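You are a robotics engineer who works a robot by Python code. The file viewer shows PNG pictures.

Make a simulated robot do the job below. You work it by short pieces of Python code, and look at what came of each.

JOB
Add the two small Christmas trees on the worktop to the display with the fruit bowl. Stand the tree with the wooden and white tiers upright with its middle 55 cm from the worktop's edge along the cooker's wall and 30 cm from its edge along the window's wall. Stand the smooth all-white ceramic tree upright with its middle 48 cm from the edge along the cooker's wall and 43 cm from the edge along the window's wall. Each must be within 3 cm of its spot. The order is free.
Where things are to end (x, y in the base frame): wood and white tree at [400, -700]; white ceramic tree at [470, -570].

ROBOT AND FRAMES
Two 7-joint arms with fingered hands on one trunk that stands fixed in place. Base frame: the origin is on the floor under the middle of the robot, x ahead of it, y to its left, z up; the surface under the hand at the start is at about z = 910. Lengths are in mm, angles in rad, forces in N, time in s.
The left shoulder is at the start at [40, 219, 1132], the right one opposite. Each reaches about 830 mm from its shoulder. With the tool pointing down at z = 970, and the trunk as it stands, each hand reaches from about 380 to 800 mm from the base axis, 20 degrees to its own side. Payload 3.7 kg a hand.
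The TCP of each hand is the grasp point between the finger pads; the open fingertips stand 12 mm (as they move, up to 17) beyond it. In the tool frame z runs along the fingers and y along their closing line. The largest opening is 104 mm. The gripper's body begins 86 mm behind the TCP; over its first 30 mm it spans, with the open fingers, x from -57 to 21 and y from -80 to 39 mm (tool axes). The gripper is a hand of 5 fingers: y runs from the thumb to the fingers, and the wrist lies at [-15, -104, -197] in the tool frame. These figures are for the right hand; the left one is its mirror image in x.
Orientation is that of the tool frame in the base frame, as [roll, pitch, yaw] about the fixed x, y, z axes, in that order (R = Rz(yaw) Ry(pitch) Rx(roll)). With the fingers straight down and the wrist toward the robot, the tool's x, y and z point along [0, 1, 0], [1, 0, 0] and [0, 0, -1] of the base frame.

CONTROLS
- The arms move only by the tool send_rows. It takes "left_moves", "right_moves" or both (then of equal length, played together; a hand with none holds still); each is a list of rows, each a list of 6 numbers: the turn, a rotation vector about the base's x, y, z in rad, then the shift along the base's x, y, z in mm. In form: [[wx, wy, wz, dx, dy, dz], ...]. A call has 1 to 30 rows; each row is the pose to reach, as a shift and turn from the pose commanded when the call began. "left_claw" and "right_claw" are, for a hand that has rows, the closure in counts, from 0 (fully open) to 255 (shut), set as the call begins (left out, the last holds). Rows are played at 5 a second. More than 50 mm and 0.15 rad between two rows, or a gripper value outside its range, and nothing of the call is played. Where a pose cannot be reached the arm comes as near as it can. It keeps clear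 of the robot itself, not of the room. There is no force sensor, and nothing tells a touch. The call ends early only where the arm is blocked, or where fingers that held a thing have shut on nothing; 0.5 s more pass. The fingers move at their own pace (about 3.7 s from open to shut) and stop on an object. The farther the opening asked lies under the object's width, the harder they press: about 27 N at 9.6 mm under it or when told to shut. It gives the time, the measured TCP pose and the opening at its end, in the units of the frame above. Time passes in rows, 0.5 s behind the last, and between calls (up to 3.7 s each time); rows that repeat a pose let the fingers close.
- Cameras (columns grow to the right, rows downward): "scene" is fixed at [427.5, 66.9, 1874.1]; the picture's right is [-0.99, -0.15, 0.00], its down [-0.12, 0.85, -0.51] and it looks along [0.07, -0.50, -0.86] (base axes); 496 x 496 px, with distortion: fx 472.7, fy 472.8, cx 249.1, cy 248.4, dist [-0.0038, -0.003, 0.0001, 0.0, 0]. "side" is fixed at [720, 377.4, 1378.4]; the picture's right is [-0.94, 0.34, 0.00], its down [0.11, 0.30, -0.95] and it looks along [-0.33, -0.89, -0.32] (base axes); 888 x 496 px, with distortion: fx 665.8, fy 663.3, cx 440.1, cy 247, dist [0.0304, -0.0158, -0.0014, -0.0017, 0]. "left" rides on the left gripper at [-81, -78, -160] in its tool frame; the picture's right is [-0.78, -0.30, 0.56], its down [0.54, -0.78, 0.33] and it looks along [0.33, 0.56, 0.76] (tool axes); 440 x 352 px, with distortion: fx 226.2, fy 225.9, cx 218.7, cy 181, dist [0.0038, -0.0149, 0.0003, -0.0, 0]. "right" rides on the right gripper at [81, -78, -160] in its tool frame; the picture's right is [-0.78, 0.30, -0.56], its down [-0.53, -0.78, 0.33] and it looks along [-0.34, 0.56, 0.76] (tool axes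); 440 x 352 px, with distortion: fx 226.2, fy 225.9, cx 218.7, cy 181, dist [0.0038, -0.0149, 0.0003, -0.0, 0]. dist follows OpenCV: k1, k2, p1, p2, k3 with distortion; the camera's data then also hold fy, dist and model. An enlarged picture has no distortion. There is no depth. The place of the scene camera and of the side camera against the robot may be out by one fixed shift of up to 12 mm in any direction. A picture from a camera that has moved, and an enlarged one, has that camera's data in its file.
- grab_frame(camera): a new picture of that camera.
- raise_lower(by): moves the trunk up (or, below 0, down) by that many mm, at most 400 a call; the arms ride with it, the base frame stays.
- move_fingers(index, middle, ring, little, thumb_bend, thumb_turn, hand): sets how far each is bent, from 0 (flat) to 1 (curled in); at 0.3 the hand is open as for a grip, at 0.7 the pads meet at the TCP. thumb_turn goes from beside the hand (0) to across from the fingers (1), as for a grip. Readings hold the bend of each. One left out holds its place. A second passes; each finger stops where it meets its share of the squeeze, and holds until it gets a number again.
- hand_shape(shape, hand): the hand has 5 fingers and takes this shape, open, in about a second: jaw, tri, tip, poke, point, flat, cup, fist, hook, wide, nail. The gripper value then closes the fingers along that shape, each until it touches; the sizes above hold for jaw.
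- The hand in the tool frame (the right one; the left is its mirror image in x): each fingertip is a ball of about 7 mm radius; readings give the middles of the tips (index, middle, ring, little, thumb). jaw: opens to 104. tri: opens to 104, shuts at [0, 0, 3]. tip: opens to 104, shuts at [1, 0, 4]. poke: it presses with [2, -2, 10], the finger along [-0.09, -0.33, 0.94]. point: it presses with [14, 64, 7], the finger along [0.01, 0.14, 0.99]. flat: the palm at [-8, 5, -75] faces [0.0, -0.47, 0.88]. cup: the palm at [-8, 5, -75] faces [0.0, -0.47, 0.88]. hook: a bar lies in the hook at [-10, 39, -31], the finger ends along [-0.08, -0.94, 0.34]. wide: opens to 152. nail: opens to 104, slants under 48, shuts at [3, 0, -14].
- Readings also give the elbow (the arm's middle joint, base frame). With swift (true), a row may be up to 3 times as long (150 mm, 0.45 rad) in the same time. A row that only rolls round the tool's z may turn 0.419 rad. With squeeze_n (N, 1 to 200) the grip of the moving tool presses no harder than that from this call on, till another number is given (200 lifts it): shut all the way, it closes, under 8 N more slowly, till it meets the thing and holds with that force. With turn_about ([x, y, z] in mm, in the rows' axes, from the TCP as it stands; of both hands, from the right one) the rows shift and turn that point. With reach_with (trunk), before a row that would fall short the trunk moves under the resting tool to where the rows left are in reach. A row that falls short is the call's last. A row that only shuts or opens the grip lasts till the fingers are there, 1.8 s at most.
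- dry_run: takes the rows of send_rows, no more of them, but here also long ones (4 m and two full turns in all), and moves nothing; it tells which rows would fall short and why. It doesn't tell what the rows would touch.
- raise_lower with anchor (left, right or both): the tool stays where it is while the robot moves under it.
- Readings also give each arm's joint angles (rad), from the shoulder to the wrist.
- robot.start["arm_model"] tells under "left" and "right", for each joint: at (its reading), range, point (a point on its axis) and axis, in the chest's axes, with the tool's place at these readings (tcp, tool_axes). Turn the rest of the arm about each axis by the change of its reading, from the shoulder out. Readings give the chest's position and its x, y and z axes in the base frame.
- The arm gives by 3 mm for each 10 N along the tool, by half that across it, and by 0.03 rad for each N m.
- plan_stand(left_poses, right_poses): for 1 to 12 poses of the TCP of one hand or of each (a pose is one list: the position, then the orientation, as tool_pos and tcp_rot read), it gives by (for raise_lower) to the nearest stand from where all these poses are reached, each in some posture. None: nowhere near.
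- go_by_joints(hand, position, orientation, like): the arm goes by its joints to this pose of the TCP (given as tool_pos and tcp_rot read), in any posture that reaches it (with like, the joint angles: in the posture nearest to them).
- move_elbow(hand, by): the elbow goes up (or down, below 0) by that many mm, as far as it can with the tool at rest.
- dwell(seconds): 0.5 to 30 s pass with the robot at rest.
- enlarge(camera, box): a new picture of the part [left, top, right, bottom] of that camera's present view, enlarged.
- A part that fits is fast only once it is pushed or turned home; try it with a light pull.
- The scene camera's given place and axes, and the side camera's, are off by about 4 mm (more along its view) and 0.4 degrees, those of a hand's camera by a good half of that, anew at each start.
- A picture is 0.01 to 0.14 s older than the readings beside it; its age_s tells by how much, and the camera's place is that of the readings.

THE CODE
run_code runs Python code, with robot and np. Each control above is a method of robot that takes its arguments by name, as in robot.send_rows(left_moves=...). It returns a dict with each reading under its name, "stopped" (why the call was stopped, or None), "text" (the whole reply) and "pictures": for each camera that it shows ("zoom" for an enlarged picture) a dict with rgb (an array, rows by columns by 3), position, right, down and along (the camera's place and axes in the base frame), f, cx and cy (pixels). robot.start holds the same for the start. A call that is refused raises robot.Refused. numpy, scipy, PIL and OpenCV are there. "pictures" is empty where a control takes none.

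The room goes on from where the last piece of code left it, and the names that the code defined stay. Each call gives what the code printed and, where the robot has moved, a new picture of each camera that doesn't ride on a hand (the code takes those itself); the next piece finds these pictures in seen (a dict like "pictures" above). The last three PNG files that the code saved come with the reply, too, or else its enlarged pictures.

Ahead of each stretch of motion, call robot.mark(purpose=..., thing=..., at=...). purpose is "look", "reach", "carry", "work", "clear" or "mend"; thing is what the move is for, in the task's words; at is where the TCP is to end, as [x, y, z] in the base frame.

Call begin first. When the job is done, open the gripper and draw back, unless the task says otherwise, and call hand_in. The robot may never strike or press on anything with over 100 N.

Request:
begin()

```text
The code runs in /workdir/runs/start0.
time_s: 0.0
left_tool_pos: [358.8, -38.4, 1171.6]
left_tcp_rot: [-3.141, 0.0, 1.57]
left_finger_gap: 103.5
left_shape: jaw
left_bend: [0.3, 0.3, 0.3, 0.3, 0.3, 0.97]
left_fingertips: [[-6.7, 58.3, 3.3], [10.9, 59.7, 4.4], [27.6, 59.5, 0.0], [42.7, 56.7, -19.6], [-0.7, -59.6, 1.9]]
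left_joint angles: [2.145, 0.197, -1.295, 1.85, 1.574, -1.84, 1.644]
left_elbow: [300.3, 262.3, 1308.0]
right_tool_pos: [289.7, -442.4, 1222.0]
right_tcp_rot: [3.14, -0.002, 1.57]
right_finger_gap: 103.8
right_shape: jaw
right_bend: [0.3, 0.3, 0.3, 0.3, 0.3, 0.97]
right_fingertips: [[5.3, 58.8, 2.8], [-11.8, 59.4, 4.7], [-27.4, 59.1, -0.4], [-43.2, 57.1, -18.7], [-0.1, -58.8, 1.5]]
right_joint angles: [0.759, 1.827, 0.15, 1.85, 1.894, -1.749, 0.312]
right_elbow: [-1.6, -523.7, 1207.4]
trunk travel left (down, up): [-369.0, 102.0]
chest position: [-0.3, -1.1, 1131.6]
chest axes: [[1.0, -0.0004, -0.0005], [0.0004, 1.0, 0.0021], [0.0005, -0.0021, 1.0]]
at 0 s; pictures: scene, side
```

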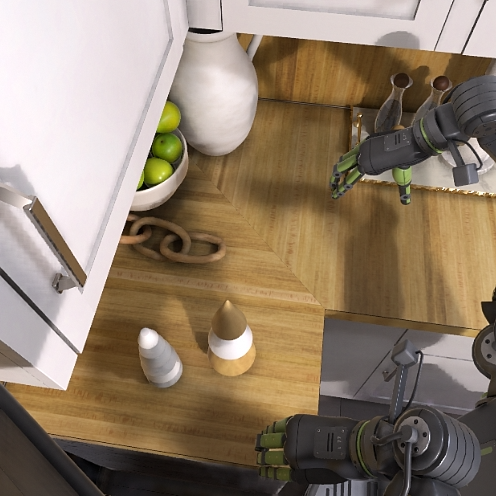

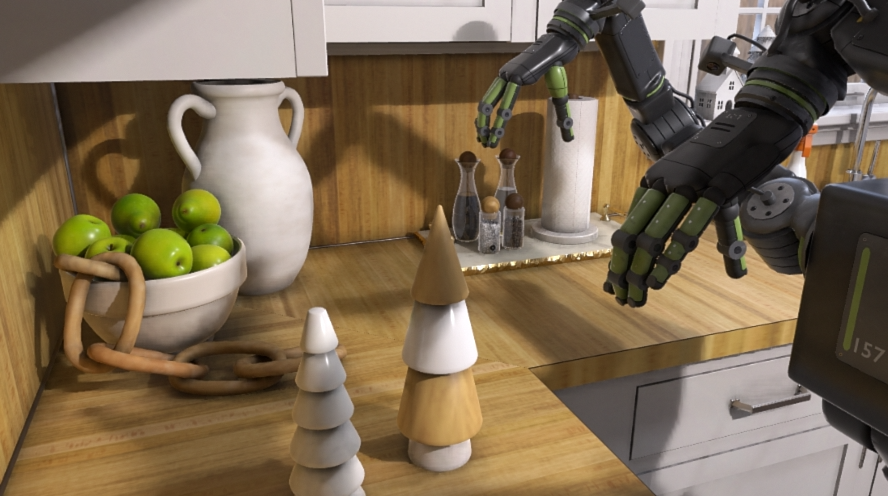

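```python
import numpy as np, cv2
from PIL import Image
print(robot.start.keys())
print(robot.start['arm_model'])
P=robot.start['pictures']
for k,v in P.items():
    print(k,{a:b for a,b in v.items() if a!='rgb'})
z=robot.enlarge(camera='scene',box=[110,270,280,440])
z=robot.enlarge(camera='side',box=[240,190,546,496])
r=robot.grab_frame(camera='right')
l=robot.grab_frame(camera='left')
for q in (r,l):
    for k,v in q['pictures'].items():
        print(k,{a:b for a,b in v.items() if a!='rgb'})
```

```text
dict_keys(['stopped', 'text', 'time_s', 'left_tool_pos', 'left_tcp_rot', 'left_finger_gap', 'left_shape', 'left_bend', 'left_fingertips', 'left_joint angles', 'left_elbow', 'right_tool_pos', 'right_tcp_rot', 'right_finger_gap', 'right_shape', 'right_bend', 'right_fingertips', 'right_joint angles', 'right_elbow', 'trunk travel left (down, up)', 'chest position', 'chest axes', 'pictures', 'arm_model'])
{'left': {'at': [2.14518, 0.19687, -1.29556, 1.8504, 1.57464, -1.83975, 1.64497], 'range': [[-1.15192, 2.96706], [-0.40143, 2.56563], [-2.56563, 2.56563], [0.03491, 2.51327], [-2.86234, 2.86234], [-2.00713, 2.00713], [-3.00197, 3.00197]], 'point': [[39.5, 153.0, 0.3], [39.5, 221.6, 0.1], [117.8, 240.3, 50.8], [300.7, 265.1, 175.8], [296.2, 173.6, 204.0], [253.0, -17.6, 238.4], [286.1, -17.8, 194.5]], 'axis': [[0.0, -1.0, 0.0021], [-0.5437, 0.0018, 0.8393], [-0.8231, -0.1967, -0.5328], [0.5679, -0.2681, -0.7782], [0.2174, 0.9607, -0.1724], [-0.7961, 0.0723, -0.6009], [-0.6023, 0.0029, 0.7983]], 'slides': [False, False, False, False, False, False, False], 'tcp': [357.5, -33.3, 41.2], 'tool_axes': [[0.0003, 1.0, -0.0034], [1.0, -0.0003, 0.0006], [0.0006, -0.0034, -1.0]]}, 'right': {'at': [0.75992, 1.82771, 0.14992, 1.8504, 1.89368, -1.74847, 0.31259], 'range': [[-1.15192, 2.96706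], [-0.40143, 2.56563], [-2.56563, 2.56563], [0.03491, 2.51327], [-2.86234, 2.86234], [-2.00713, 2.00713], [-3.00197, 3.00197]], 'point': [[39.5, -148.2, 0.9], [39.5, -216.7, 1.1], [22.8, -308.7, 18.8], [-3.8, -522.6, 75.9], [56.4, -512.4, 149.7], [184.1, -451.7, 289.9], [217.2, -451.9, 246.0]], 'axis': [[0.0, -1.0, 0.0021], [-0.7246, -0.0015, -0.6891], [-0.1751, -0.9668, 0.1862], [-0.7673, 0.2525, 0.5895], [0.6413, 0.3048, 0.7041], [0.2452, -0.951, 0.1884], [0.6023, -0.0028, -0.7983]], 'slides': [False, False, False, False, False, False, False], 'tcp': [288.6, -437.4, 92.7], 'tool_axes': [[0.0003, 1.0, -0.0033], [1.0, -0.0003, 0.0006], [0.0006, -0.0033, -1.0]]}}
scene {'position': array([ 427.5,   66.9, 1874.1]), 'right': array([-0.9894, -0.1454,  0.    ]), 'down': array([-0.125 ,  0.851 , -0.5101]), 'along': array([ 0.0741, -0.5047, -0.8601]), 'f': 472.7, 'cx': 249.1, 'cy': 248.4, 'fy': 472.8, 'dist': array([-0.0038, -0.003 ,  0.0001,  0.    ,  0.    ]), 'model': 'radial', 'age_s': 0.023}
right {'position': array([ 211.6, -363.1, 1381. ]), 'right': array([ 0.2963, -0.7769,  0.5555]), 'down': array([-0.7773, -0.5341, -0.3324]), 'along': array([ 0.555 , -0.3333, -0.7622]), 'f': 226.2, 'cx': 218.7, 'cy': 181.0, 'fy': 225.9, 'dist': array([ 0.0038, -0.0149,  0.0003, -0.    ,  0.    ]), 'model': 'radial', 'age_s': 0.027}
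left {'position': array([ 280.6, -117.9, 1330.8]), 'right': array([-0.2965, -0.7755, -0.5573]), 'down': array([-0.7767,  0.5355, -0.3319]), 'along': array([ 0.5558,  0.3344, -0.7611]), 'f': 226.2, 'cx': 218.7, 'cy': 181.0, 'fy': 225.9, 'dist': array([ 0.0038, -0.0149,  0.0003, -0.    ,  0.    ]), 'model': 'radial', 'age_s': 0.024}
side {'position': array([ 720. ,  377.4, 1378.4]), 'right': array([-0.9389,  0.3442,  0.    ]), 'down': array([ 0.111 ,  0.3027, -0.9466]), 'along': array([-0.3258, -0.8888, -0.3224]), 'f': 665.8, 'cx': 440.1, 'cy': 247.0, 'fy': 663.3, 'dist': array([ 0.0304, -0.0158, -0.0014, -0.0017,  0.    ]), 'model': 'radial', 'age_s': 0.047}
right {'position': array([ 211.6, -363.1, 1381. ]), 'right': array([ 0.2963, -0.7769,  0.5555]), 'down': array([-0.7773, -0.5341, -0.3324]), 'along': array([ 0.555 , -0.3333, -0.7622]), 'f': 226.2, 'cx': 218.7, 'cy': 181.0, 'fy': 225.9, 'dist': array([ 0.0038, -0.0149,  0.0003, -0.    ,  0.    ]), 'model': 'radial', 'age_s': 0.027}
left {'position': array([ 280.6, -117.9, 1330.8]), 'right': array([-0.2965, -0.7755, -0.5573]), 'down': array([-0.7767,  0.5355, -0.3319]), 'along': array([ 0.5558,  0.3344, -0.7611]), 'f': 226.2, 'cx': 218.7, 'cy': 181.0, 'fy': 225.9, 'dist': array([ 0.0038, -0.0149,  0.0003, -0.    ,  0.    ]), 'model': 'radial', 'age_s': 0.024}
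at 0 s; pictures: 002_zoom.png, 003_zoom.png
```

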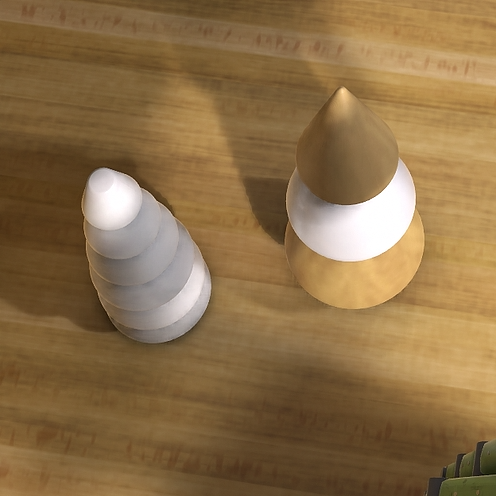

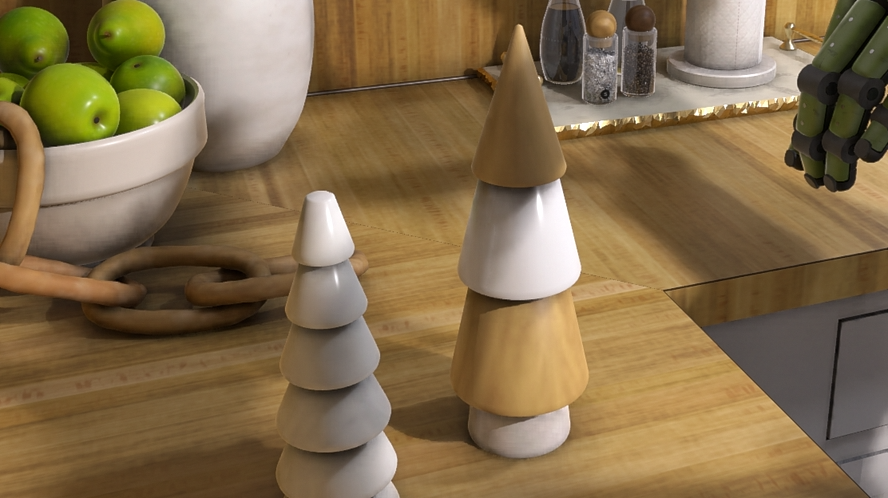

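```python
def save(p,name,s=2):
    im=Image.fromarray(np.asarray(p['rgb']).astype(np.uint8)); im=im.resize((im.width*s,im.height*s),Image.LANCZOS); im.save(name)
def ray(p,u,v):
    f=p['f'];fy=p.get('fy',f)
    K=np.array([[f,0,p['cx']],[0,fy,p['cy']],[0,0,1]])
    d=np.array(p.get('dist',np.zeros(5)),float)
    x,y=cv2.undistortPoints(np.array([[[u,v]]],float),K,d)[0,0]
    r=np.array(p['right'])*x+np.array(p['down'])*y+np.array(p['along'])
    return np.array(p['position'],float),r/np.linalg.norm(r)
def onz(p,u,v,z=910):
    o,r=ray(p,u,v); return o+r*(z-o[2])/r[2]
def proj(p,X):
    X=np.atleast_2d(np.array(X,float))-p['position']
    x=X@p['right'];y=X@p['down'];z=X@p['along']
    x=x/z;y=y/z
    d=np.array(p.get('dist',np.zeros(5)),float);r2=x*x+y*y
    k=1+d[0]*r2+d[1]*r2*r2
    xd=x*k+2*d[2]*x*y+d[3]*(r2+2*x*x); yd=y*k+d[2]*(r2+2*y*y)+2*d[3]*x*y
    return np.stack([p['cx']+p['f']*xd,p['cy']+p.get('fy',p['f'])*yd],1)
def tri(*obs):
    A=np.zeros((3,3));b=np.zeros(3);rs=[]
    for p,u,v in obs:
        o,r=ray(p,u,v);M=np.eye(3)-np.outer(r,r);A+=M;b+=M@o;rs.append((o,M))
    X=np.linalg.solve(A,b)
    return X.round(1),[round(float(np.linalg.norm(M@(X-o))),1) for o,M in rs]
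S,D=P['scene'],P['side']
zs=lambda u,v:(110+u*170/496,270+v*170/496)
Z=z['pictures']['zoom']
print({a:b for a,b in Z.items() if a!='rgb'})
print('wood top',tri((S,*zs(343,88)),(Z,519,24)))
print('white top',tri((S,*zs(102,178)),(Z,320,195)))
print('counter corner',tri((S,325,309),(D,528,368)))
print('wood base',onz(D,440,457))
print('white base',onz(S,*zs(160,297)))
for X in ([400,-700,910],[470,-570,910],[400,-700,1160],[470,-570,1110]):
    print(X,proj(S,X),proj(D,X))
for n,(u,v) in dict(chain=(227,250),chain2=(205,235),vase=(215,152),tray1=(351,108),tray2=(351,175),tray3=(495,195),wall=(258,98),wall2=(350,107),edge=(480,338),c=(325,309),c2=(319,410)).items():
    print(n,onz(S,u,v).round())
save(P['right'],'r.png');save(P['left'],'l.png');save(S,'s.png')
```

```text
{'position': array([ 720. ,  377.4, 1378.4]), 'right': array([-0.9389,  0.3442,  0.    ]), 'down': array([ 0.111 ,  0.3027, -0.9466]), 'along': array([-0.3258, -0.8888, -0.3224]), 'f': 1082.3, 'cx': 519.8, 'cy': 92.9, 'age_s': 0.047}
wood top (array([ 501.9, -227.3, 1205. ]), [3.0, 3.0])
white top (array([ 636.5, -186. , 1128.9]), [3.3, 3.3])
counter corner (array([ 319.7, -365.3,  913.9]), [4.0, 4.0])
wood base [ 500.93306801 -220.21058483  910.        ]
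white base [ 638.99576412 -182.16584973  910.        ]
[400, -700, 910] [[303.09399977 187.1190385 ]] [[401.43918912 291.70557705]]
[470, -570, 910] [[269.81137048 225.64743475]] [[383.42570852 326.57334042]]
[400, -700, 1160] [[314.69169601 113.64626701]] [[398.62872796 156.11340755]]
[470, -570, 1110] [[273.43736328 172.54273695]] [[379.80663344 207.25090765]]
chain [ 562. -487.  910.]
chain2 [ 621. -521.  910.]
vase [ 646. -785.  910.]
tray1 [  288. -1007.   910.]
tray2 [ 280. -758.  910.]
tray3 [ -86. -746.  910.]
wall [  559. -1008.   910.]
wall2 [  291. -1010.   910.]
edge [  -9. -351.  910.]
c [ 322. -370.  910.]
c2 [ 320. -152.  910.]
at 0 s; pictures: r.png, l.png, s.png
```

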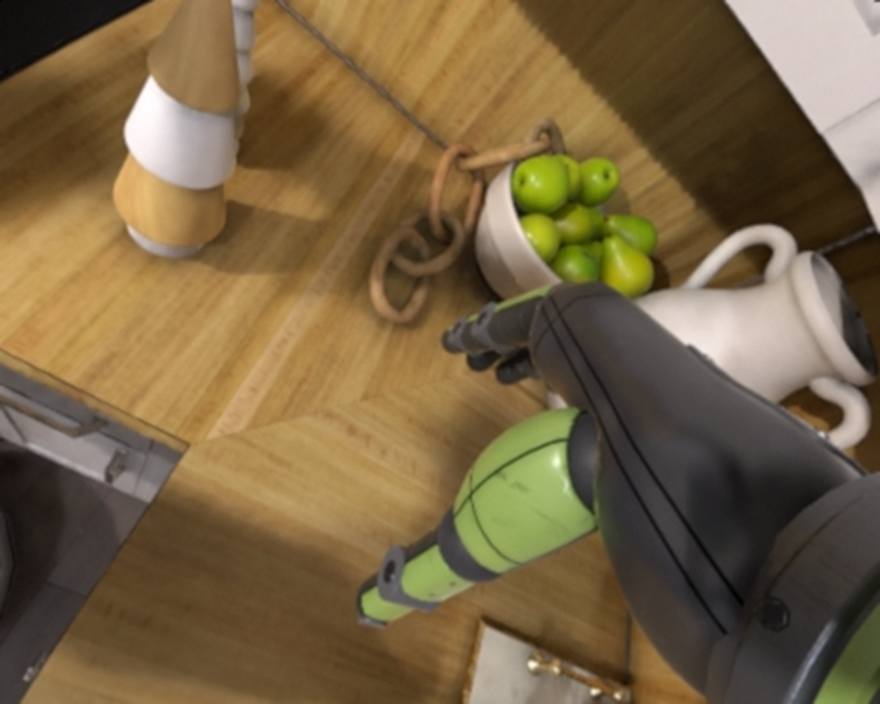

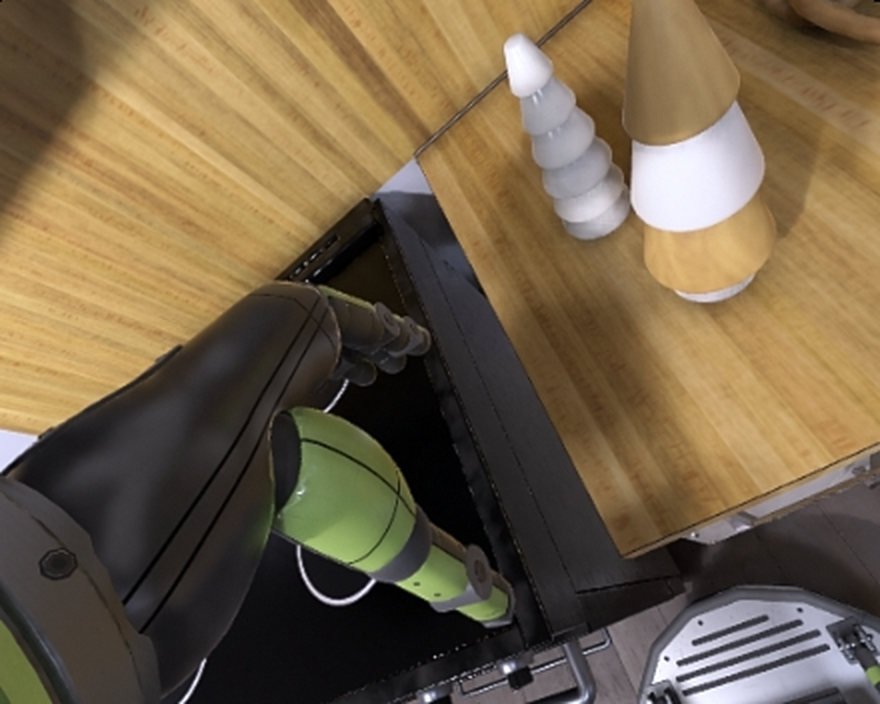

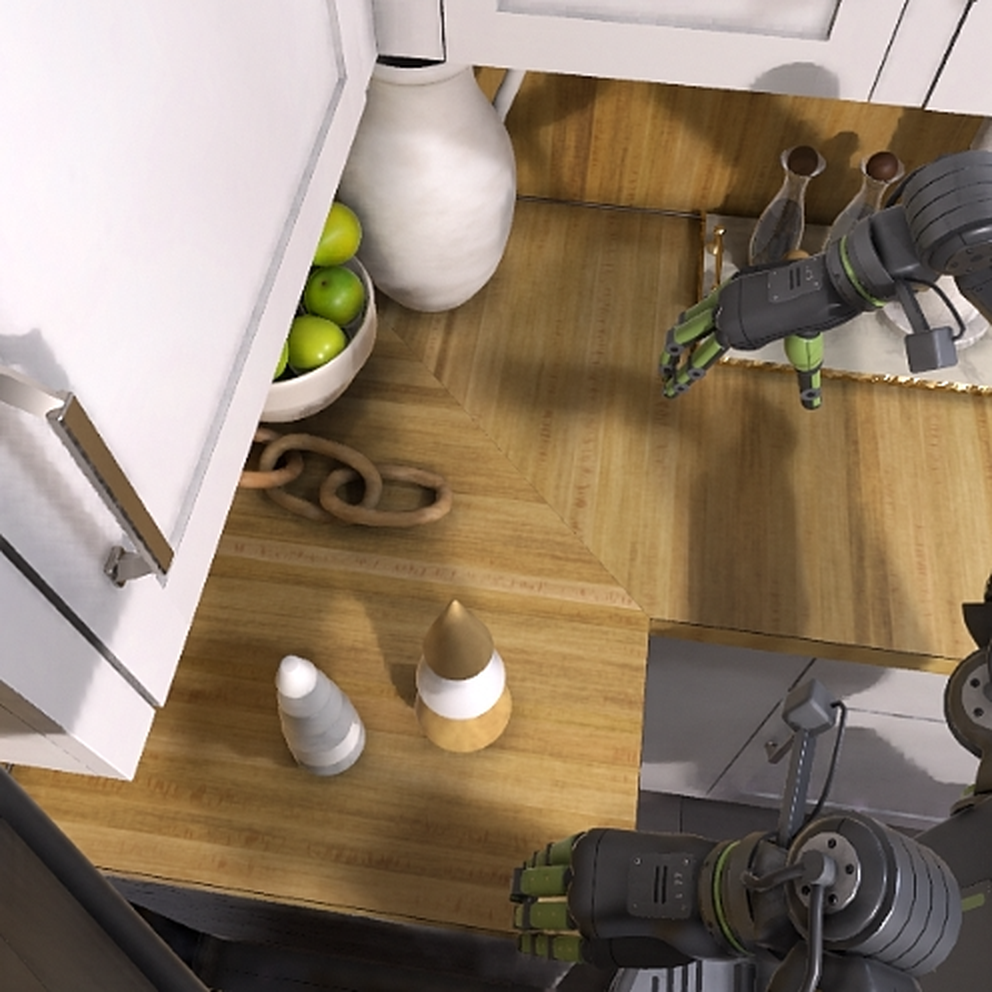

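```python
def zoom(cam,box):
    return robot.enlarge(camera=cam,box=box)['pictures']['zoom']
ZL=zoom('left',[220,0,420,160])
ZR=zoom('right',[20,0,195,140])
ZD=zoom('side',[150,296,508,496])
for p in (ZL,ZR,ZD): print({a:b for a,b in p.items() if a!='rgb'},p['rgb'].shape)
save(ZL,'a.png',2);save(ZR,'b.png',2);save(ZD,'c.png',1)
```

```text
{'position': array([ 280.6, -117.9, 1330.8]), 'right': array([-0.2965, -0.7755, -0.5573]), 'down': array([-0.7767,  0.5355, -0.3319]), 'along': array([ 0.5558,  0.3344, -0.7611]), 'f': 478.5, 'cx': -0.8, 'cy': 395.2, 'age_s': 0.024} (351, 440, 3)
{'position': array([ 211.6, -363.1, 1381. ]), 'right': array([ 0.2963, -0.7769,  0.5555]), 'down': array([-0.7773, -0.5341, -0.3324]), 'along': array([ 0.555 , -0.3333, -0.7622]), 'f': 545.2, 'cx': 494.9, 'cy': 449.6, 'age_s': 0.027} (351, 440, 3)
{'position': array([ 720. ,  377.4, 1378.4]), 'right': array([-0.9389,  0.3442,  0.    ]), 'down': array([ 0.111 ,  0.3027, -0.9466]), 'along': array([-0.3258, -0.8888, -0.3224]), 'f': 1656.1, 'cx': 717.6, 'cy': -122.0, 'age_s': 0.047} (498, 888, 3)
at 0 s; pictures: a.png, b.png, c.png
```

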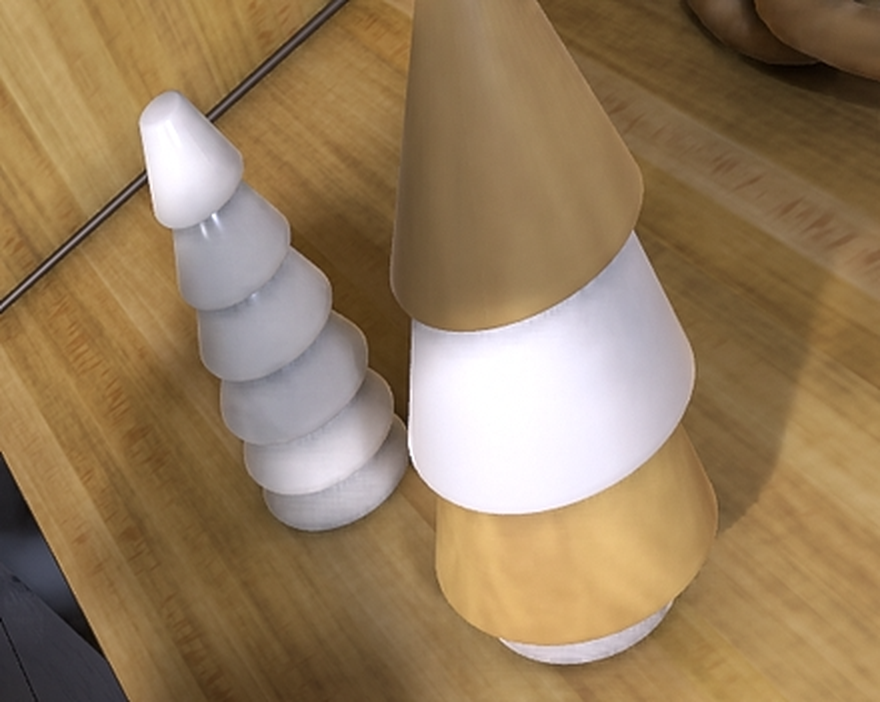

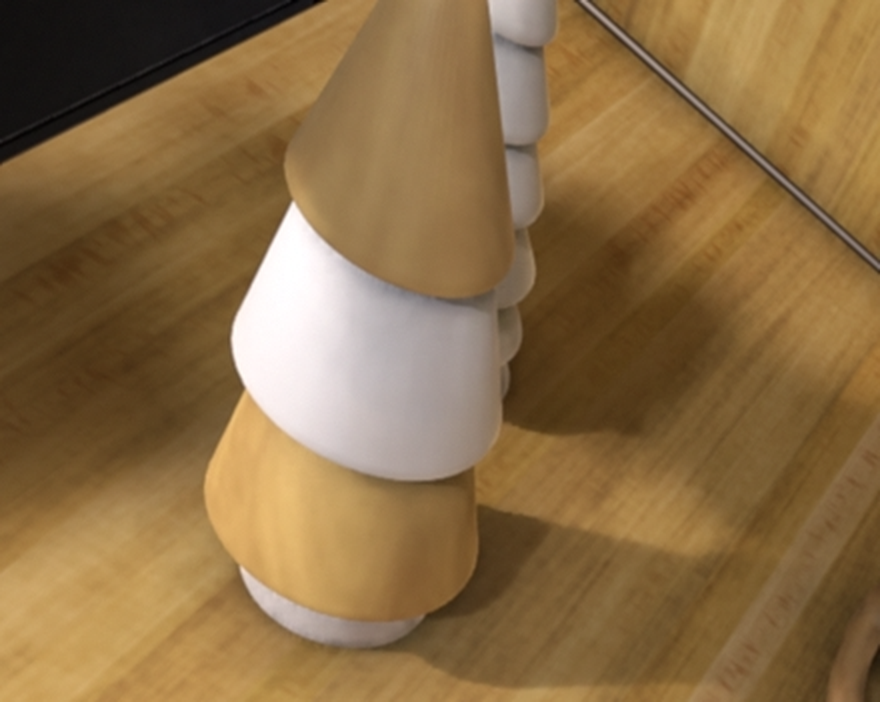

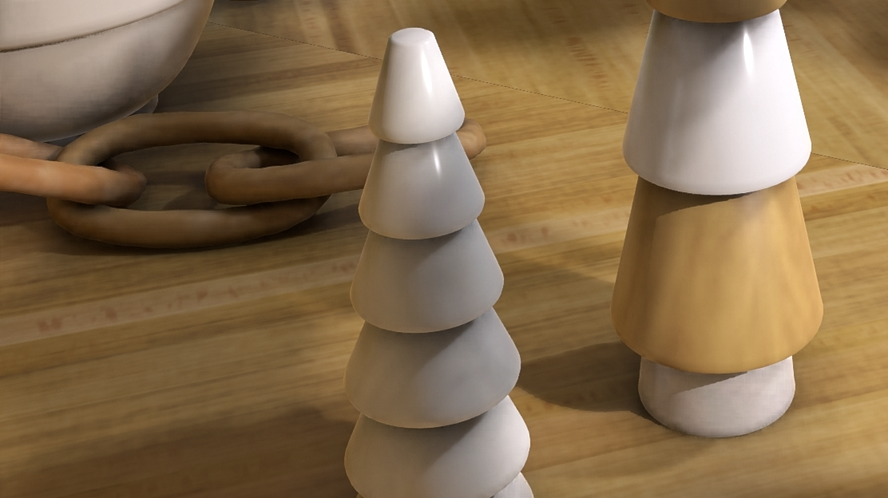

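```python
from scipy.optimize import least_squares
h=lambda L:[((u+.5)/2-.5,(v+.5)/2-.5) for u,v in L]
wood={'L':(ZL,{3:h([(392,280),(410,315),(470,331),(560,303),(632,232),(643,190)]),2:h([(410,445),(437,495),(510,514),(600,492),(680,422),(694,370)]),1:h([(436,565),(460,620),(545,645),(620,630),(690,582),(717,515)]),0:h([(500,640),(565,663),(630,648),(672,603)])}),
'R':(ZR,{3:h([(286,165),(297,203),(360,266),(460,298),(500,287),(513,255)]),2:h([(232,340),(247,390),(320,452),(415,480),(475,467),(501,425)]),1:h([(205,485),(240,562),(310,608),(380,621),(450,598),(477,550)]),0:h([(240,575),(280,625),(355,647),(415,625)])}),
'D':(ZD,{2:[(624,150),(640,178),(715,194),(795,175),(811,147)],1:[(612,315),(640,355),(720,373),(795,352),(823,308)],0:[(640,395),(665,424),(718,437),(770,424),(795,392)]})}
white={'L':(ZL,{5:h([(153,210),(178,228),(215,213),(243,168)]),4:h([(180,290),(215,310),(260,291),(290,238)]),3:h([(200,355),(240,380),(300,358),(332,300)]),2:h([(221,410),(270,444),(330,423),(367,362)]),1:h([(245,460),(298,494),(360,470),(392,410)]),0:h([(264,500),(320,530),(380,503),(407,445)])}),
'D':(ZD,{5:[(369,124),(385,140),(415,144),(450,136),(465,118)],4:[(359,208),(380,233),(420,239),(465,227),(485,198)],3:[(350,293),(375,324),(425,333),(480,316),(504,280)],2:[(344,380),(370,417),(430,428),(495,407),(521,365)],1:[(344,462),(355,490),(520,473),(530,443)]})}
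def fit(T,x0,keys):
    def res(x):
        o=[]
        for k in keys:
            p,rs=T[k]
            for i,pts in rs.items():
                for u,v in pts:
                    X=onz(p,u,v,x[2+2*i]); o.append(np.hypot(*(X[:2]-x[:2]))-x[3+2*i])
        return np.r_[o,1e-3*(x-x0)]
    s=least_squares(res,x0);print(keys,s.x.round(1),np.std(s.fun).round(2));return s.x
x0=np.array([502,-225,912,35,955,45,1035,38,1105,28.])
for ks in ('LR','LD','RD','LRD'): xw=fit(wood,x0,ks)
xc=fit(white,np.array([637,-185,915,40,950,36,985,33,1020,28,1055,22,1090,17.]),'LD')
print('white top',tri((ZL,80,53.3),(ZD,412,36)),tri((ZL,80,53.3),(S,*zs(102,178))))
R0,L0=P['right'],P['left']
print('corner',tri((S,324.5,309),(D,528,368),(R0,95,222)))
print('cupboard near corner',tri((S,66,389),(D,327,76)))
for zc in (1360,1380,1400):
    print(zc,[onz(S,u,v,zc).round() for u,v in [(66,389),(80,353),(188,29),(222,31),(435,50)]])
print('cup line',tri((S,435,50),(D,511,42)),tri((S,463,53),(D,535,42)))
print('bottle',tri((S,401,79),(D,467,158)),tri((S,441,82),(D,507,155)))
print('tray',onz(D,465,274).round(),onz(D,610,256).round(),'towel',onz(D,565,235,935).round())
print('vase base',onz(D,265,294).round(),onz(S,215,155).round())
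```

```text
LR [ 508.6 -222.3  897.1   36.6  940.6   49.  1023.5   42.2 1097.4   31.1] 0.51
LD [ 500.2 -218.9  919.3   36.4  959.5   47.8 1039.6   41.2 1106.6   30. ] 1.17
RD [ 498.8 -226.8  912.9   35.6  954.1   47.2 1035.6   41.  1106.    30. ] 0.44
LRD [ 500.7 -223.2  917.1   37.9  956.8   48.9 1037.4   42.4 1104.8   30.9] 2.48
LD [ 632.9 -178.3  916.5   37.5  947.5   36.7  985.5   34.8 1023.4   30.
 1059.    24.3 1094.5   18.5] 1.96
white top (array([ 633.5, -178.3, 1127.7]), [2.4, 2.4]) (array([ 640.7, -183.8, 1122.9]), [5.4, 5.4])
corner (array([ 318.7, -365.9,  912.4]), [5.6, 3.3, 2.4])
cupboard near corner (array([ 643.7,  -33.9, 1347.5]), [2.4, 2.4])
1360 [array([ 641.,  -32., 1360.]), array([ 639.,  -73., 1360.]), array([ 642., -660., 1360.]), array([ 582., -663., 1360.]), array([ 218., -665., 1360.])]
1380 [array([ 633.,  -28., 1380.]), array([ 631.,  -67., 1380.]), array([ 634., -632., 1380.]), array([ 576., -635., 1380.]), array([ 226., -637., 1380.])]
1400 [array([ 625.,  -24., 1400.]), array([ 623.,  -62., 1400.]), array([ 625., -604., 1400.]), array([ 570., -606., 1400.]), array([ 234., -608., 1400.])]
cup line (array([ 208.5, -683.7, 1344.8]), [4.3, 4.3]) (array([ 161.4, -685.1, 1343.8]), [3.1, 3.1])
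bottle (array([ 197.7, -898.7, 1107.8]), [5.3, 5.3]) (array([ 103.2, -903.5, 1106.7]), [5.2, 5.2])
tray [ 257. -743.  910.] [ -67. -736.  910.] towel [ -12. -827.  935.]
vase base [ 634. -775.  910.] [ 644. -774.  910.]
at 0 s; pictures: none, as the robot has not moved
```

```python
from scipy.spatial.transform import Rotation as Ro, Slerp
def ori(head,pitch=0,roll=0):
    # side grasp: tool x up, z at heading; pitch>0 down; roll>0 lowers the thumb
    B=np.array([[0,0,1],[0,-1,0],[1,0,0]],float).T
    return Ro.from_euler('z',head,degrees=True)*Ro.from_euler('y',pitch,degrees=True)*Ro.from_euler('x',-roll,degrees=True)*Ro.from_matrix(B)
print(ori(0,0,10).as_matrix().round(2))
def bez(C,t):
    C=[np.array(c,float) for c in C]
    while len(C)>1: C=[(1-t)*a+t*b for a,b in zip(C,C[1:])]
    return C[0]
def path(C,Ra,Rb,rs=(0,1),vmax=42,wmax=0.135,nmin=3):
    ts=np.linspace(0,1,401); ps=np.array([bez(C,t) for t in ts])
    f=np.clip((ts-rs[0])/(rs[1]-rs[0]),0,1)
    rv=(Rb*Ra.inv()).as_rotvec(); ang=np.linalg.norm(rv)
    ds=np.maximum(np.linalg.norm(np.diff(ps,axis=0),axis=1)/vmax,np.diff(f)*ang/wmax); s=np.r_[0,np.cumsum(ds)]
    n=nmin
    while True:
        w=np.array([min(1,(i+1)/3,(n-i)/3.5) for i in range(n)])
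        if w.sum()>=s[-1]: break
        n+=1
    sk=np.cumsum(w)/w.sum()*s[-1]; tk=np.interp(sk,s,ts)
    return [(bez(C,t),Ro.from_rotvec(rv*np.interp(t,ts,f))*Ra) for t in tk]
def rows(poses,base):
    return [[*map(float,(R*base[1].inv()).as_rotvec()),*map(float,p-base[0])] for p,R in poses]
def pose(r): return (np.array(r['right_tool_pos'],float),Ro.from_euler('xyz',r['right_tcp_rot']))
cmd=pose(robot.start)
AM=robot.start['arm_model']['right']; CH=np.array(robot.start['chest position']); CA=np.array(robot.start['chest axes']).T
def fk(q):
    R=np.eye(3);t=np.zeros(3);pts=[]
    for i in range(7):
        p=np.array(AM['point'][i]);a=np.array(AM['axis'][i])
        pts.append(R@p+t)
        Ri=Ro.from_rotvec(a*(q[i]-AM['at'][i])).as_matrix()
        t=R@(p-Ri@p)+t;R=R@Ri
    return CA@(R@np.array(AM['tcp'])+t)+CH,Ro.from_matrix(CA@R@np.array(AM['tool_axes']).T),np.array(pts)@CA.T+CH
lo,hi=np.array(AM['range']).T
def ik(p,R,q0):
    def res(q):
        a,b,_=fk(q);return np.r_[(a-p)/100,(b*R.inv()).as_rotvec(),0.01*(q-q0)]
    return least_squares(res,np.clip(q0,lo+1e-3,hi-1e-3),bounds=(lo,hi)).x
def sim(poses,q,every=2):
    for i,(p,R) in enumerate(poses):
        q=ik(p,R,q);a,b,pts=fk(q)
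        if i%every==0 or i==len(poses)-1: print(i,p.round(),'err',np.linalg.norm(a-p).round(1),'q',q.round(2),'elbow',pts[3].round(),'wrist',pts[5].round())
    return q
W=np.array([502,-224.]);Cw=np.array([635,-183.])
Rg=ori(42,2,10); g=np.r_[W,1081]; zd=Rg.as_matrix()[:,2]
pre=g-75*zd
p1=path([cmd[0],cmd[0]+[45,45,-60],pre-70*zd+[0,0,5],pre],cmd[1],Rg,rs=(0,0.92))
q=sim(p1,np.array(AM['at']))
p2=path([pre,g],Rg,Rg,vmax=22);q=sim(p2,q,9)
Rp=ori(-25,2,10);pl=np.array([400,-700,1081.])
p3=path([g,g+[0,0,60],pl+[0,0,60],pl],Rg,Rp);q=sim(p3,q)
print(robot.dry_run(right_moves=rows(p1+[p2[-1]]+p3[3::4]+[p3[-1]],cmd))['text'])
print('salt',onz(D,490,252,930).round(),'pepper',onz(D,513,249,930).round())
```

```text
[[ 0.    0.    1.  ]
 [ 0.17 -0.98  0.  ]
 [ 0.98  0.17  0.  ]]
0 [ 293. -439. 1217.] err 0.0 q [ 0.84  1.77  0.1   1.86  1.86 -1.76  0.35] elbow [   5. -529. 1190.] wrist [ 184. -460. 1412.]
2 [ 311. -420. 1195.] err 0.0 q [ 1.2   1.88 -0.41  1.96  1.95 -1.45  0.46] elbow [ -38. -522. 1182.] wrist [ 180. -467. 1370.]
4 [ 333. -395. 1167.] err 0.0 q [ 1.33  2.01 -0.74  2.11  2.   -1.07  0.58] elbow [ -78. -510. 1175.] wrist [ 178. -465. 1312.]
6 [ 357. -368. 1141.] err 0.0 q [ 1.37  2.09 -0.99  2.26  1.94 -0.69  0.76] elbow [ -99. -501. 1171.] wrist [ 180. -452. 1248.]
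8 [ 381. -341. 1118.] err 0.0 q [ 1.36  2.09 -1.22  2.39  1.51 -0.32  1.25] elbow [ -97. -503. 1168.] wrist [ 186. -428. 1184.]
10 [ 406. -314. 1100.] err 0.0 q [ 2.03  2.02 -1.95  2.48  0.65 -0.4   2.  ] elbow [ -66. -512. 1072.] wrist [ 198. -394. 1122.]
12 [ 428. -291. 1088.] err 0.0 q [ 2.49  2.05 -2.57  2.5  -0.03 -0.52  2.56] elbow [ -31. -504. 1013.] wrist [ 215. -354. 1071.]
14 [ 446. -274. 1084.] err 2.3 q [ 2.36  1.79 -2.57  2.49 -0.32 -0.66  3.  ] elbow [   9. -530. 1078.] wrist [ 231. -338. 1071.]
0 [ 451. -270. 1083.] err 3.0 q [ 2.36  1.75 -2.57  2.48 -0.29 -0.68  3.  ] elbow [  18. -532. 1087.] wrist [ 235. -335. 1075.]
5 [ 502. -224. 1081.] err 0.0 q [ 0.33  1.15 -0.49  2.37 -0.31 -0.84  2.79] elbow [ 101. -503. 1006.] wrist [ 288. -282. 1055.]
0 [ 502. -226. 1087.] err 0.0 q [ 0.36  1.13 -0.5   2.39 -0.29 -0.91  2.75] elbow [ 106. -500. 1002.] wrist [ 285. -275. 1061.]
2 [ 491. -276. 1110.] err 0.0 q [ 0.34  1.21 -0.43  2.46 -0.25 -1.13  2.77] elbow [  97. -511. 1024.] wrist [ 269. -281. 1084.]
4 [ 475. -352. 1121.] err 0.0 q [-0.15  1.32  0.1   2.46 -0.21 -1.14  2.84] elbow [  47. -525. 1052.] wrist [ 254. -322. 1095.]
6 [ 458. -429. 1126.] err 0.0 q [-0.42  1.12  0.52  2.41 -0.12 -1.02  2.63] elbow [ 1.000e+00 -5.070e+02  1.006e+03] wrist [ 244. -371. 1100.]
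8 [ 442. -506. 1125.] err 0.0 q [-0.52  1.02  0.73  2.31 -0.07 -0.93  2.53] elbow [ -26. -494.  990.] wrist [ 236. -421. 1099.]
10 [ 425. -583. 1120.] err 0.0 q [-0.55  0.97  0.83  2.17 -0.07 -0.86  2.49] elbow [ -38. -487.  982.] wrist [ 233. -471. 1094.]
12 [ 409. -659. 1108.] err 0.0 q [-0.52  0.95  0.83  2.   -0.16 -0.85  2.51] elbow [ -34. -485.  976.] wrist [ 238. -517. 1082.]
14 [ 400. -699. 1086.] err 0.0 q [-0.41  0.94  0.72  1.91 -0.32 -0.95  2.59] elbow [ -17. -483.  965.] wrist [ 257. -529. 1060.]
15 [ 400. -700. 1081.] err 0.0 q [-0.38  0.94  0.68  1.9  -0.37 -0.99  2.6 ] elbow [ -12. -482.  962.] wrist [ 263. -525. 1055.]
every row is in reach
right fingertips at the last pose, as now bent (base frame): [[379.0, -751.0, 1098.0], [378.0, -755.0, 1081.0], [373.0, -756.0, 1064.0], [355.0, -748.0, 1050.0], [426.0, -647.0, 1071.0]]
salt [ 182. -794.  930.] pepper [ 130. -795.  930.]
at 0 s; pictures: scene, side
```

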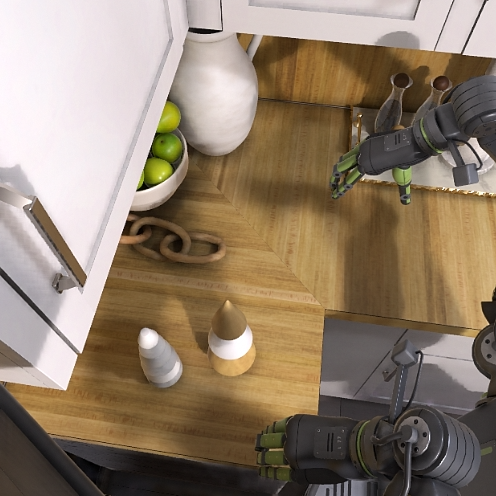

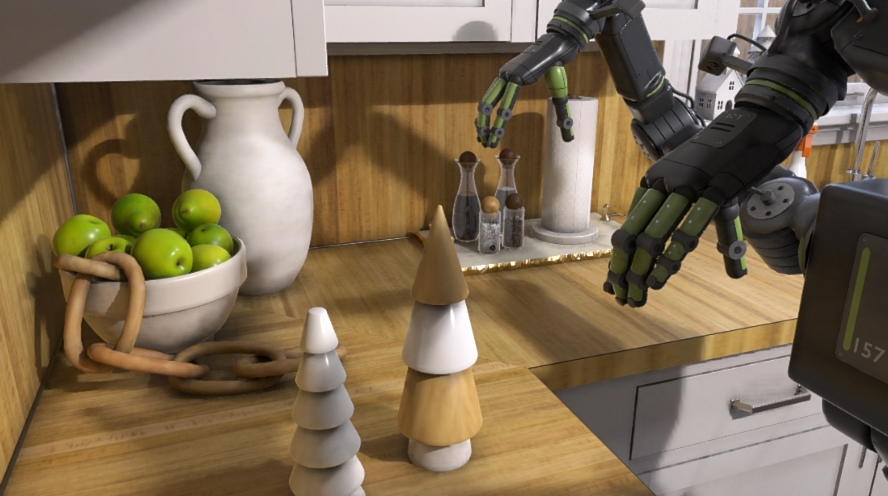

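```python
np.set_printoptions(suppress=True,linewidth=170)
def ike(p,R,q0,ez):
    def res(q):
        a,b,pts=fk(q);return np.r_[(a-p)/100,(b*R.inv()).as_rotvec(),(pts[3][2]-ez)/300,0.002*(q-q0)]
    return least_squares(res,q0).x
for hd in (42,55):
    Rg=ori(hd,3,10); zd=Rg.as_matrix()[:,2]; pre=g-75*zd
    for nm,p,R in (('pre',pre,Rg),('g',g,Rg),('mid',(g+pl)/2+[0,0,40],ori((hd-25)/2,3,10)),('pl',pl,Rp)):
        for ez in (1030,1100,1170):
            q=ike(p,R,np.array([0.3,1.2,-0.3,2.3,-0.2,-0.9,2.7]),ez)
            print(hd,nm,ez,q.round(2),fk(q)[2][3].round())
Rg=ori(55,3,10); zd=Rg.as_matrix()[:,2]; pre=g-75*zd
p1=path([cmd[0],cmd[0]+[55,25,-55],pre-65*zd+[0,0,8],pre],cmd[1],Rg,rs=(0,0.95))
q=sim(p1,np.array(AM['at']))
print(robot.dry_run(right_moves=rows(p1+[(g,Rg)],cmd))['text'])
```

```text
42 pre 1030 [-0.49  1.21  0.32  2.49 -0.27 -0.65  2.83] [   6. -517. 1030.]
42 pre 1100 [-4.09  1.71  3.8   2.49 -0.5  -0.75  3.2 ] [  21. -534. 1100.]
42 pre 1170 [ 0.23  1.72 -0.64  2.49 -0.64 -0.89  3.5 ] [  47. -533. 1170.]
42 g 1030 [ 0.45  1.22 -0.63  2.37 -0.32 -0.87  2.87] [ 106. -511. 1030.]
42 g 1100 [ 1.18  1.34 -1.46  2.37 -0.42 -0.96  3.17] [ 124. -523. 1100.]
42 g 1170 [ 2.04  1.25 -2.42  2.37 -0.49 -1.07  3.44] [ 147. -515. 1170.]
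42 mid 1030 [-0.64  1.15  0.71  2.37 -0.13 -1.    2.71] [ -19. -513. 1030.]
42 mid 1100 [-1.2   1.3   1.12  2.37 -0.2  -1.04  3.  ] [ -20. -528. 1100.]
42 mid 1170 [ 1.01  1.82 -1.24  2.37 -0.26 -1.1   3.28] [ -10. -530. 1170.]
42 pl 1030 [-0.71  1.13  0.76  1.9  -0.34 -1.08  2.9 ] [ -29. -511. 1030.]
42 pl 1100 [-1.25  1.28  1.08  1.9  -0.29 -1.16  3.17] [ -27. -527. 1100.]
42 pl 1170 [ 0.96  1.82 -1.35  1.9  -0.22 -1.23  3.44] [  -7. -530. 1170.]
55 pre 1030 [-0.53  1.2   0.46  2.28  0.04 -0.2   2.61] [  -0. -516. 1030.]
55 pre 1100 [-1.06  1.39  0.84  2.28 -0.82 -0.31  3.58] [   9. -533. 1100.]
55 pre 1170 [ 0.55  1.74 -0.92  2.28 -1.07 -0.52  3.96] [  30. -533. 1170.]
55 g 1030 [ 0.22  1.24 -0.34  2.26 -0.21 -0.44  2.82] [  81. -516. 1030.]
55 g 1100 [ 0.93  1.43 -1.17  2.26 -0.57 -0.54  3.33] [  95. -529. 1100.]
55 g 1170 [ 2.22  1.33 -2.59  2.26 -0.76 -0.7   3.69] [ 117. -524. 1170.]
55 mid 1030 [-0.74  1.11  0.84  2.32 -0.05 -0.78  2.68] [ -37. -509. 1030.]
55 mid 1100 [-1.27  1.24  1.2   2.32 -0.21 -0.82  3.02] [ -40. -524. 1100.]
55 mid 1170 [ 1.12  1.88 -1.35  2.32 -0.34 -0.89  3.34] [ -30. -526. 1170.]
55 pl 1030 [-0.71  1.13  0.76  1.9  -0.34 -1.08  2.9 ] [ -29. -511. 1030.]
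55 pl 1100 [-1.25  1.28  1.08  1.9  -0.29 -1.16  3.17] [ -27. -527. 1100.]
55 pl 1170 [ 0.96  1.82 -1.35  1.9  -0.22 -1.23  3.44] [  -7. -530. 1170.]
0 [ 294. -440. 1218.] err 0.0 q [ 0.82  1.77  0.11  1.85  1.87 -1.76  0.34] elbow [   4. -528. 1192.] wrist [ 186. -462. 1412.]
2 [ 316. -427. 1196.] err 0.0 q [ 1.15  1.84 -0.36  1.9   1.95 -1.5   0.41] elbow [ -24. -526. 1181.] wrist [ 192. -479. 1375.]
4 [ 344. -407. 1169.] err 0.0 q [ 1.27  1.94 -0.69  1.99  2.06 -1.15  0.47] elbow [ -54. -518. 1178.] wrist [ 201. -488. 1320.]
6 [ 373. -382. 1144.] err 0.0 q [ 1.31  1.98 -0.94  2.08  2.12 -0.8   0.53] elbow [ -67. -515. 1172.] wrist [ 212. -485. 1259.]
8 [ 401. -355. 1121.] err 0.0 q [ 1.31  1.98 -1.16  2.18  2.15 -0.43  0.58] elbow [ -64. -517. 1167.] wrist [ 225. -470. 1195.]
10 [ 427. -326. 1102.] err 0.0 q [ 1.32  1.9  -1.38  2.24  2.18 -0.07  0.6 ] elbow [ -42. -524. 1157.] wrist [ 239. -444. 1133.]
12 [ 447. -301. 1090.] err 0.0 q [ 1.37  1.78 -1.6   2.28  2.11  0.27  0.71] elbow [  -7. -532. 1141.] wrist [ 253. -411. 1080.]
14 [ 459. -285. 1085.] err 0.0 q [ 1.34  1.7  -1.64  2.28  2.16  0.41  0.67] elbow [  18. -535. 1136.] wrist [ 263. -391. 1062.]
every row is in reach
right fingertips at the last pose, as now bent (base frame): [[550.0, -252.0, 1098.0], [553.0, -254.0, 1081.0], [553.0, -260.0, 1064.0], [542.0, -276.0, 1050.0], [455.0, -188.0, 1071.0]]
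at 0 s; pictures: scene, side
```

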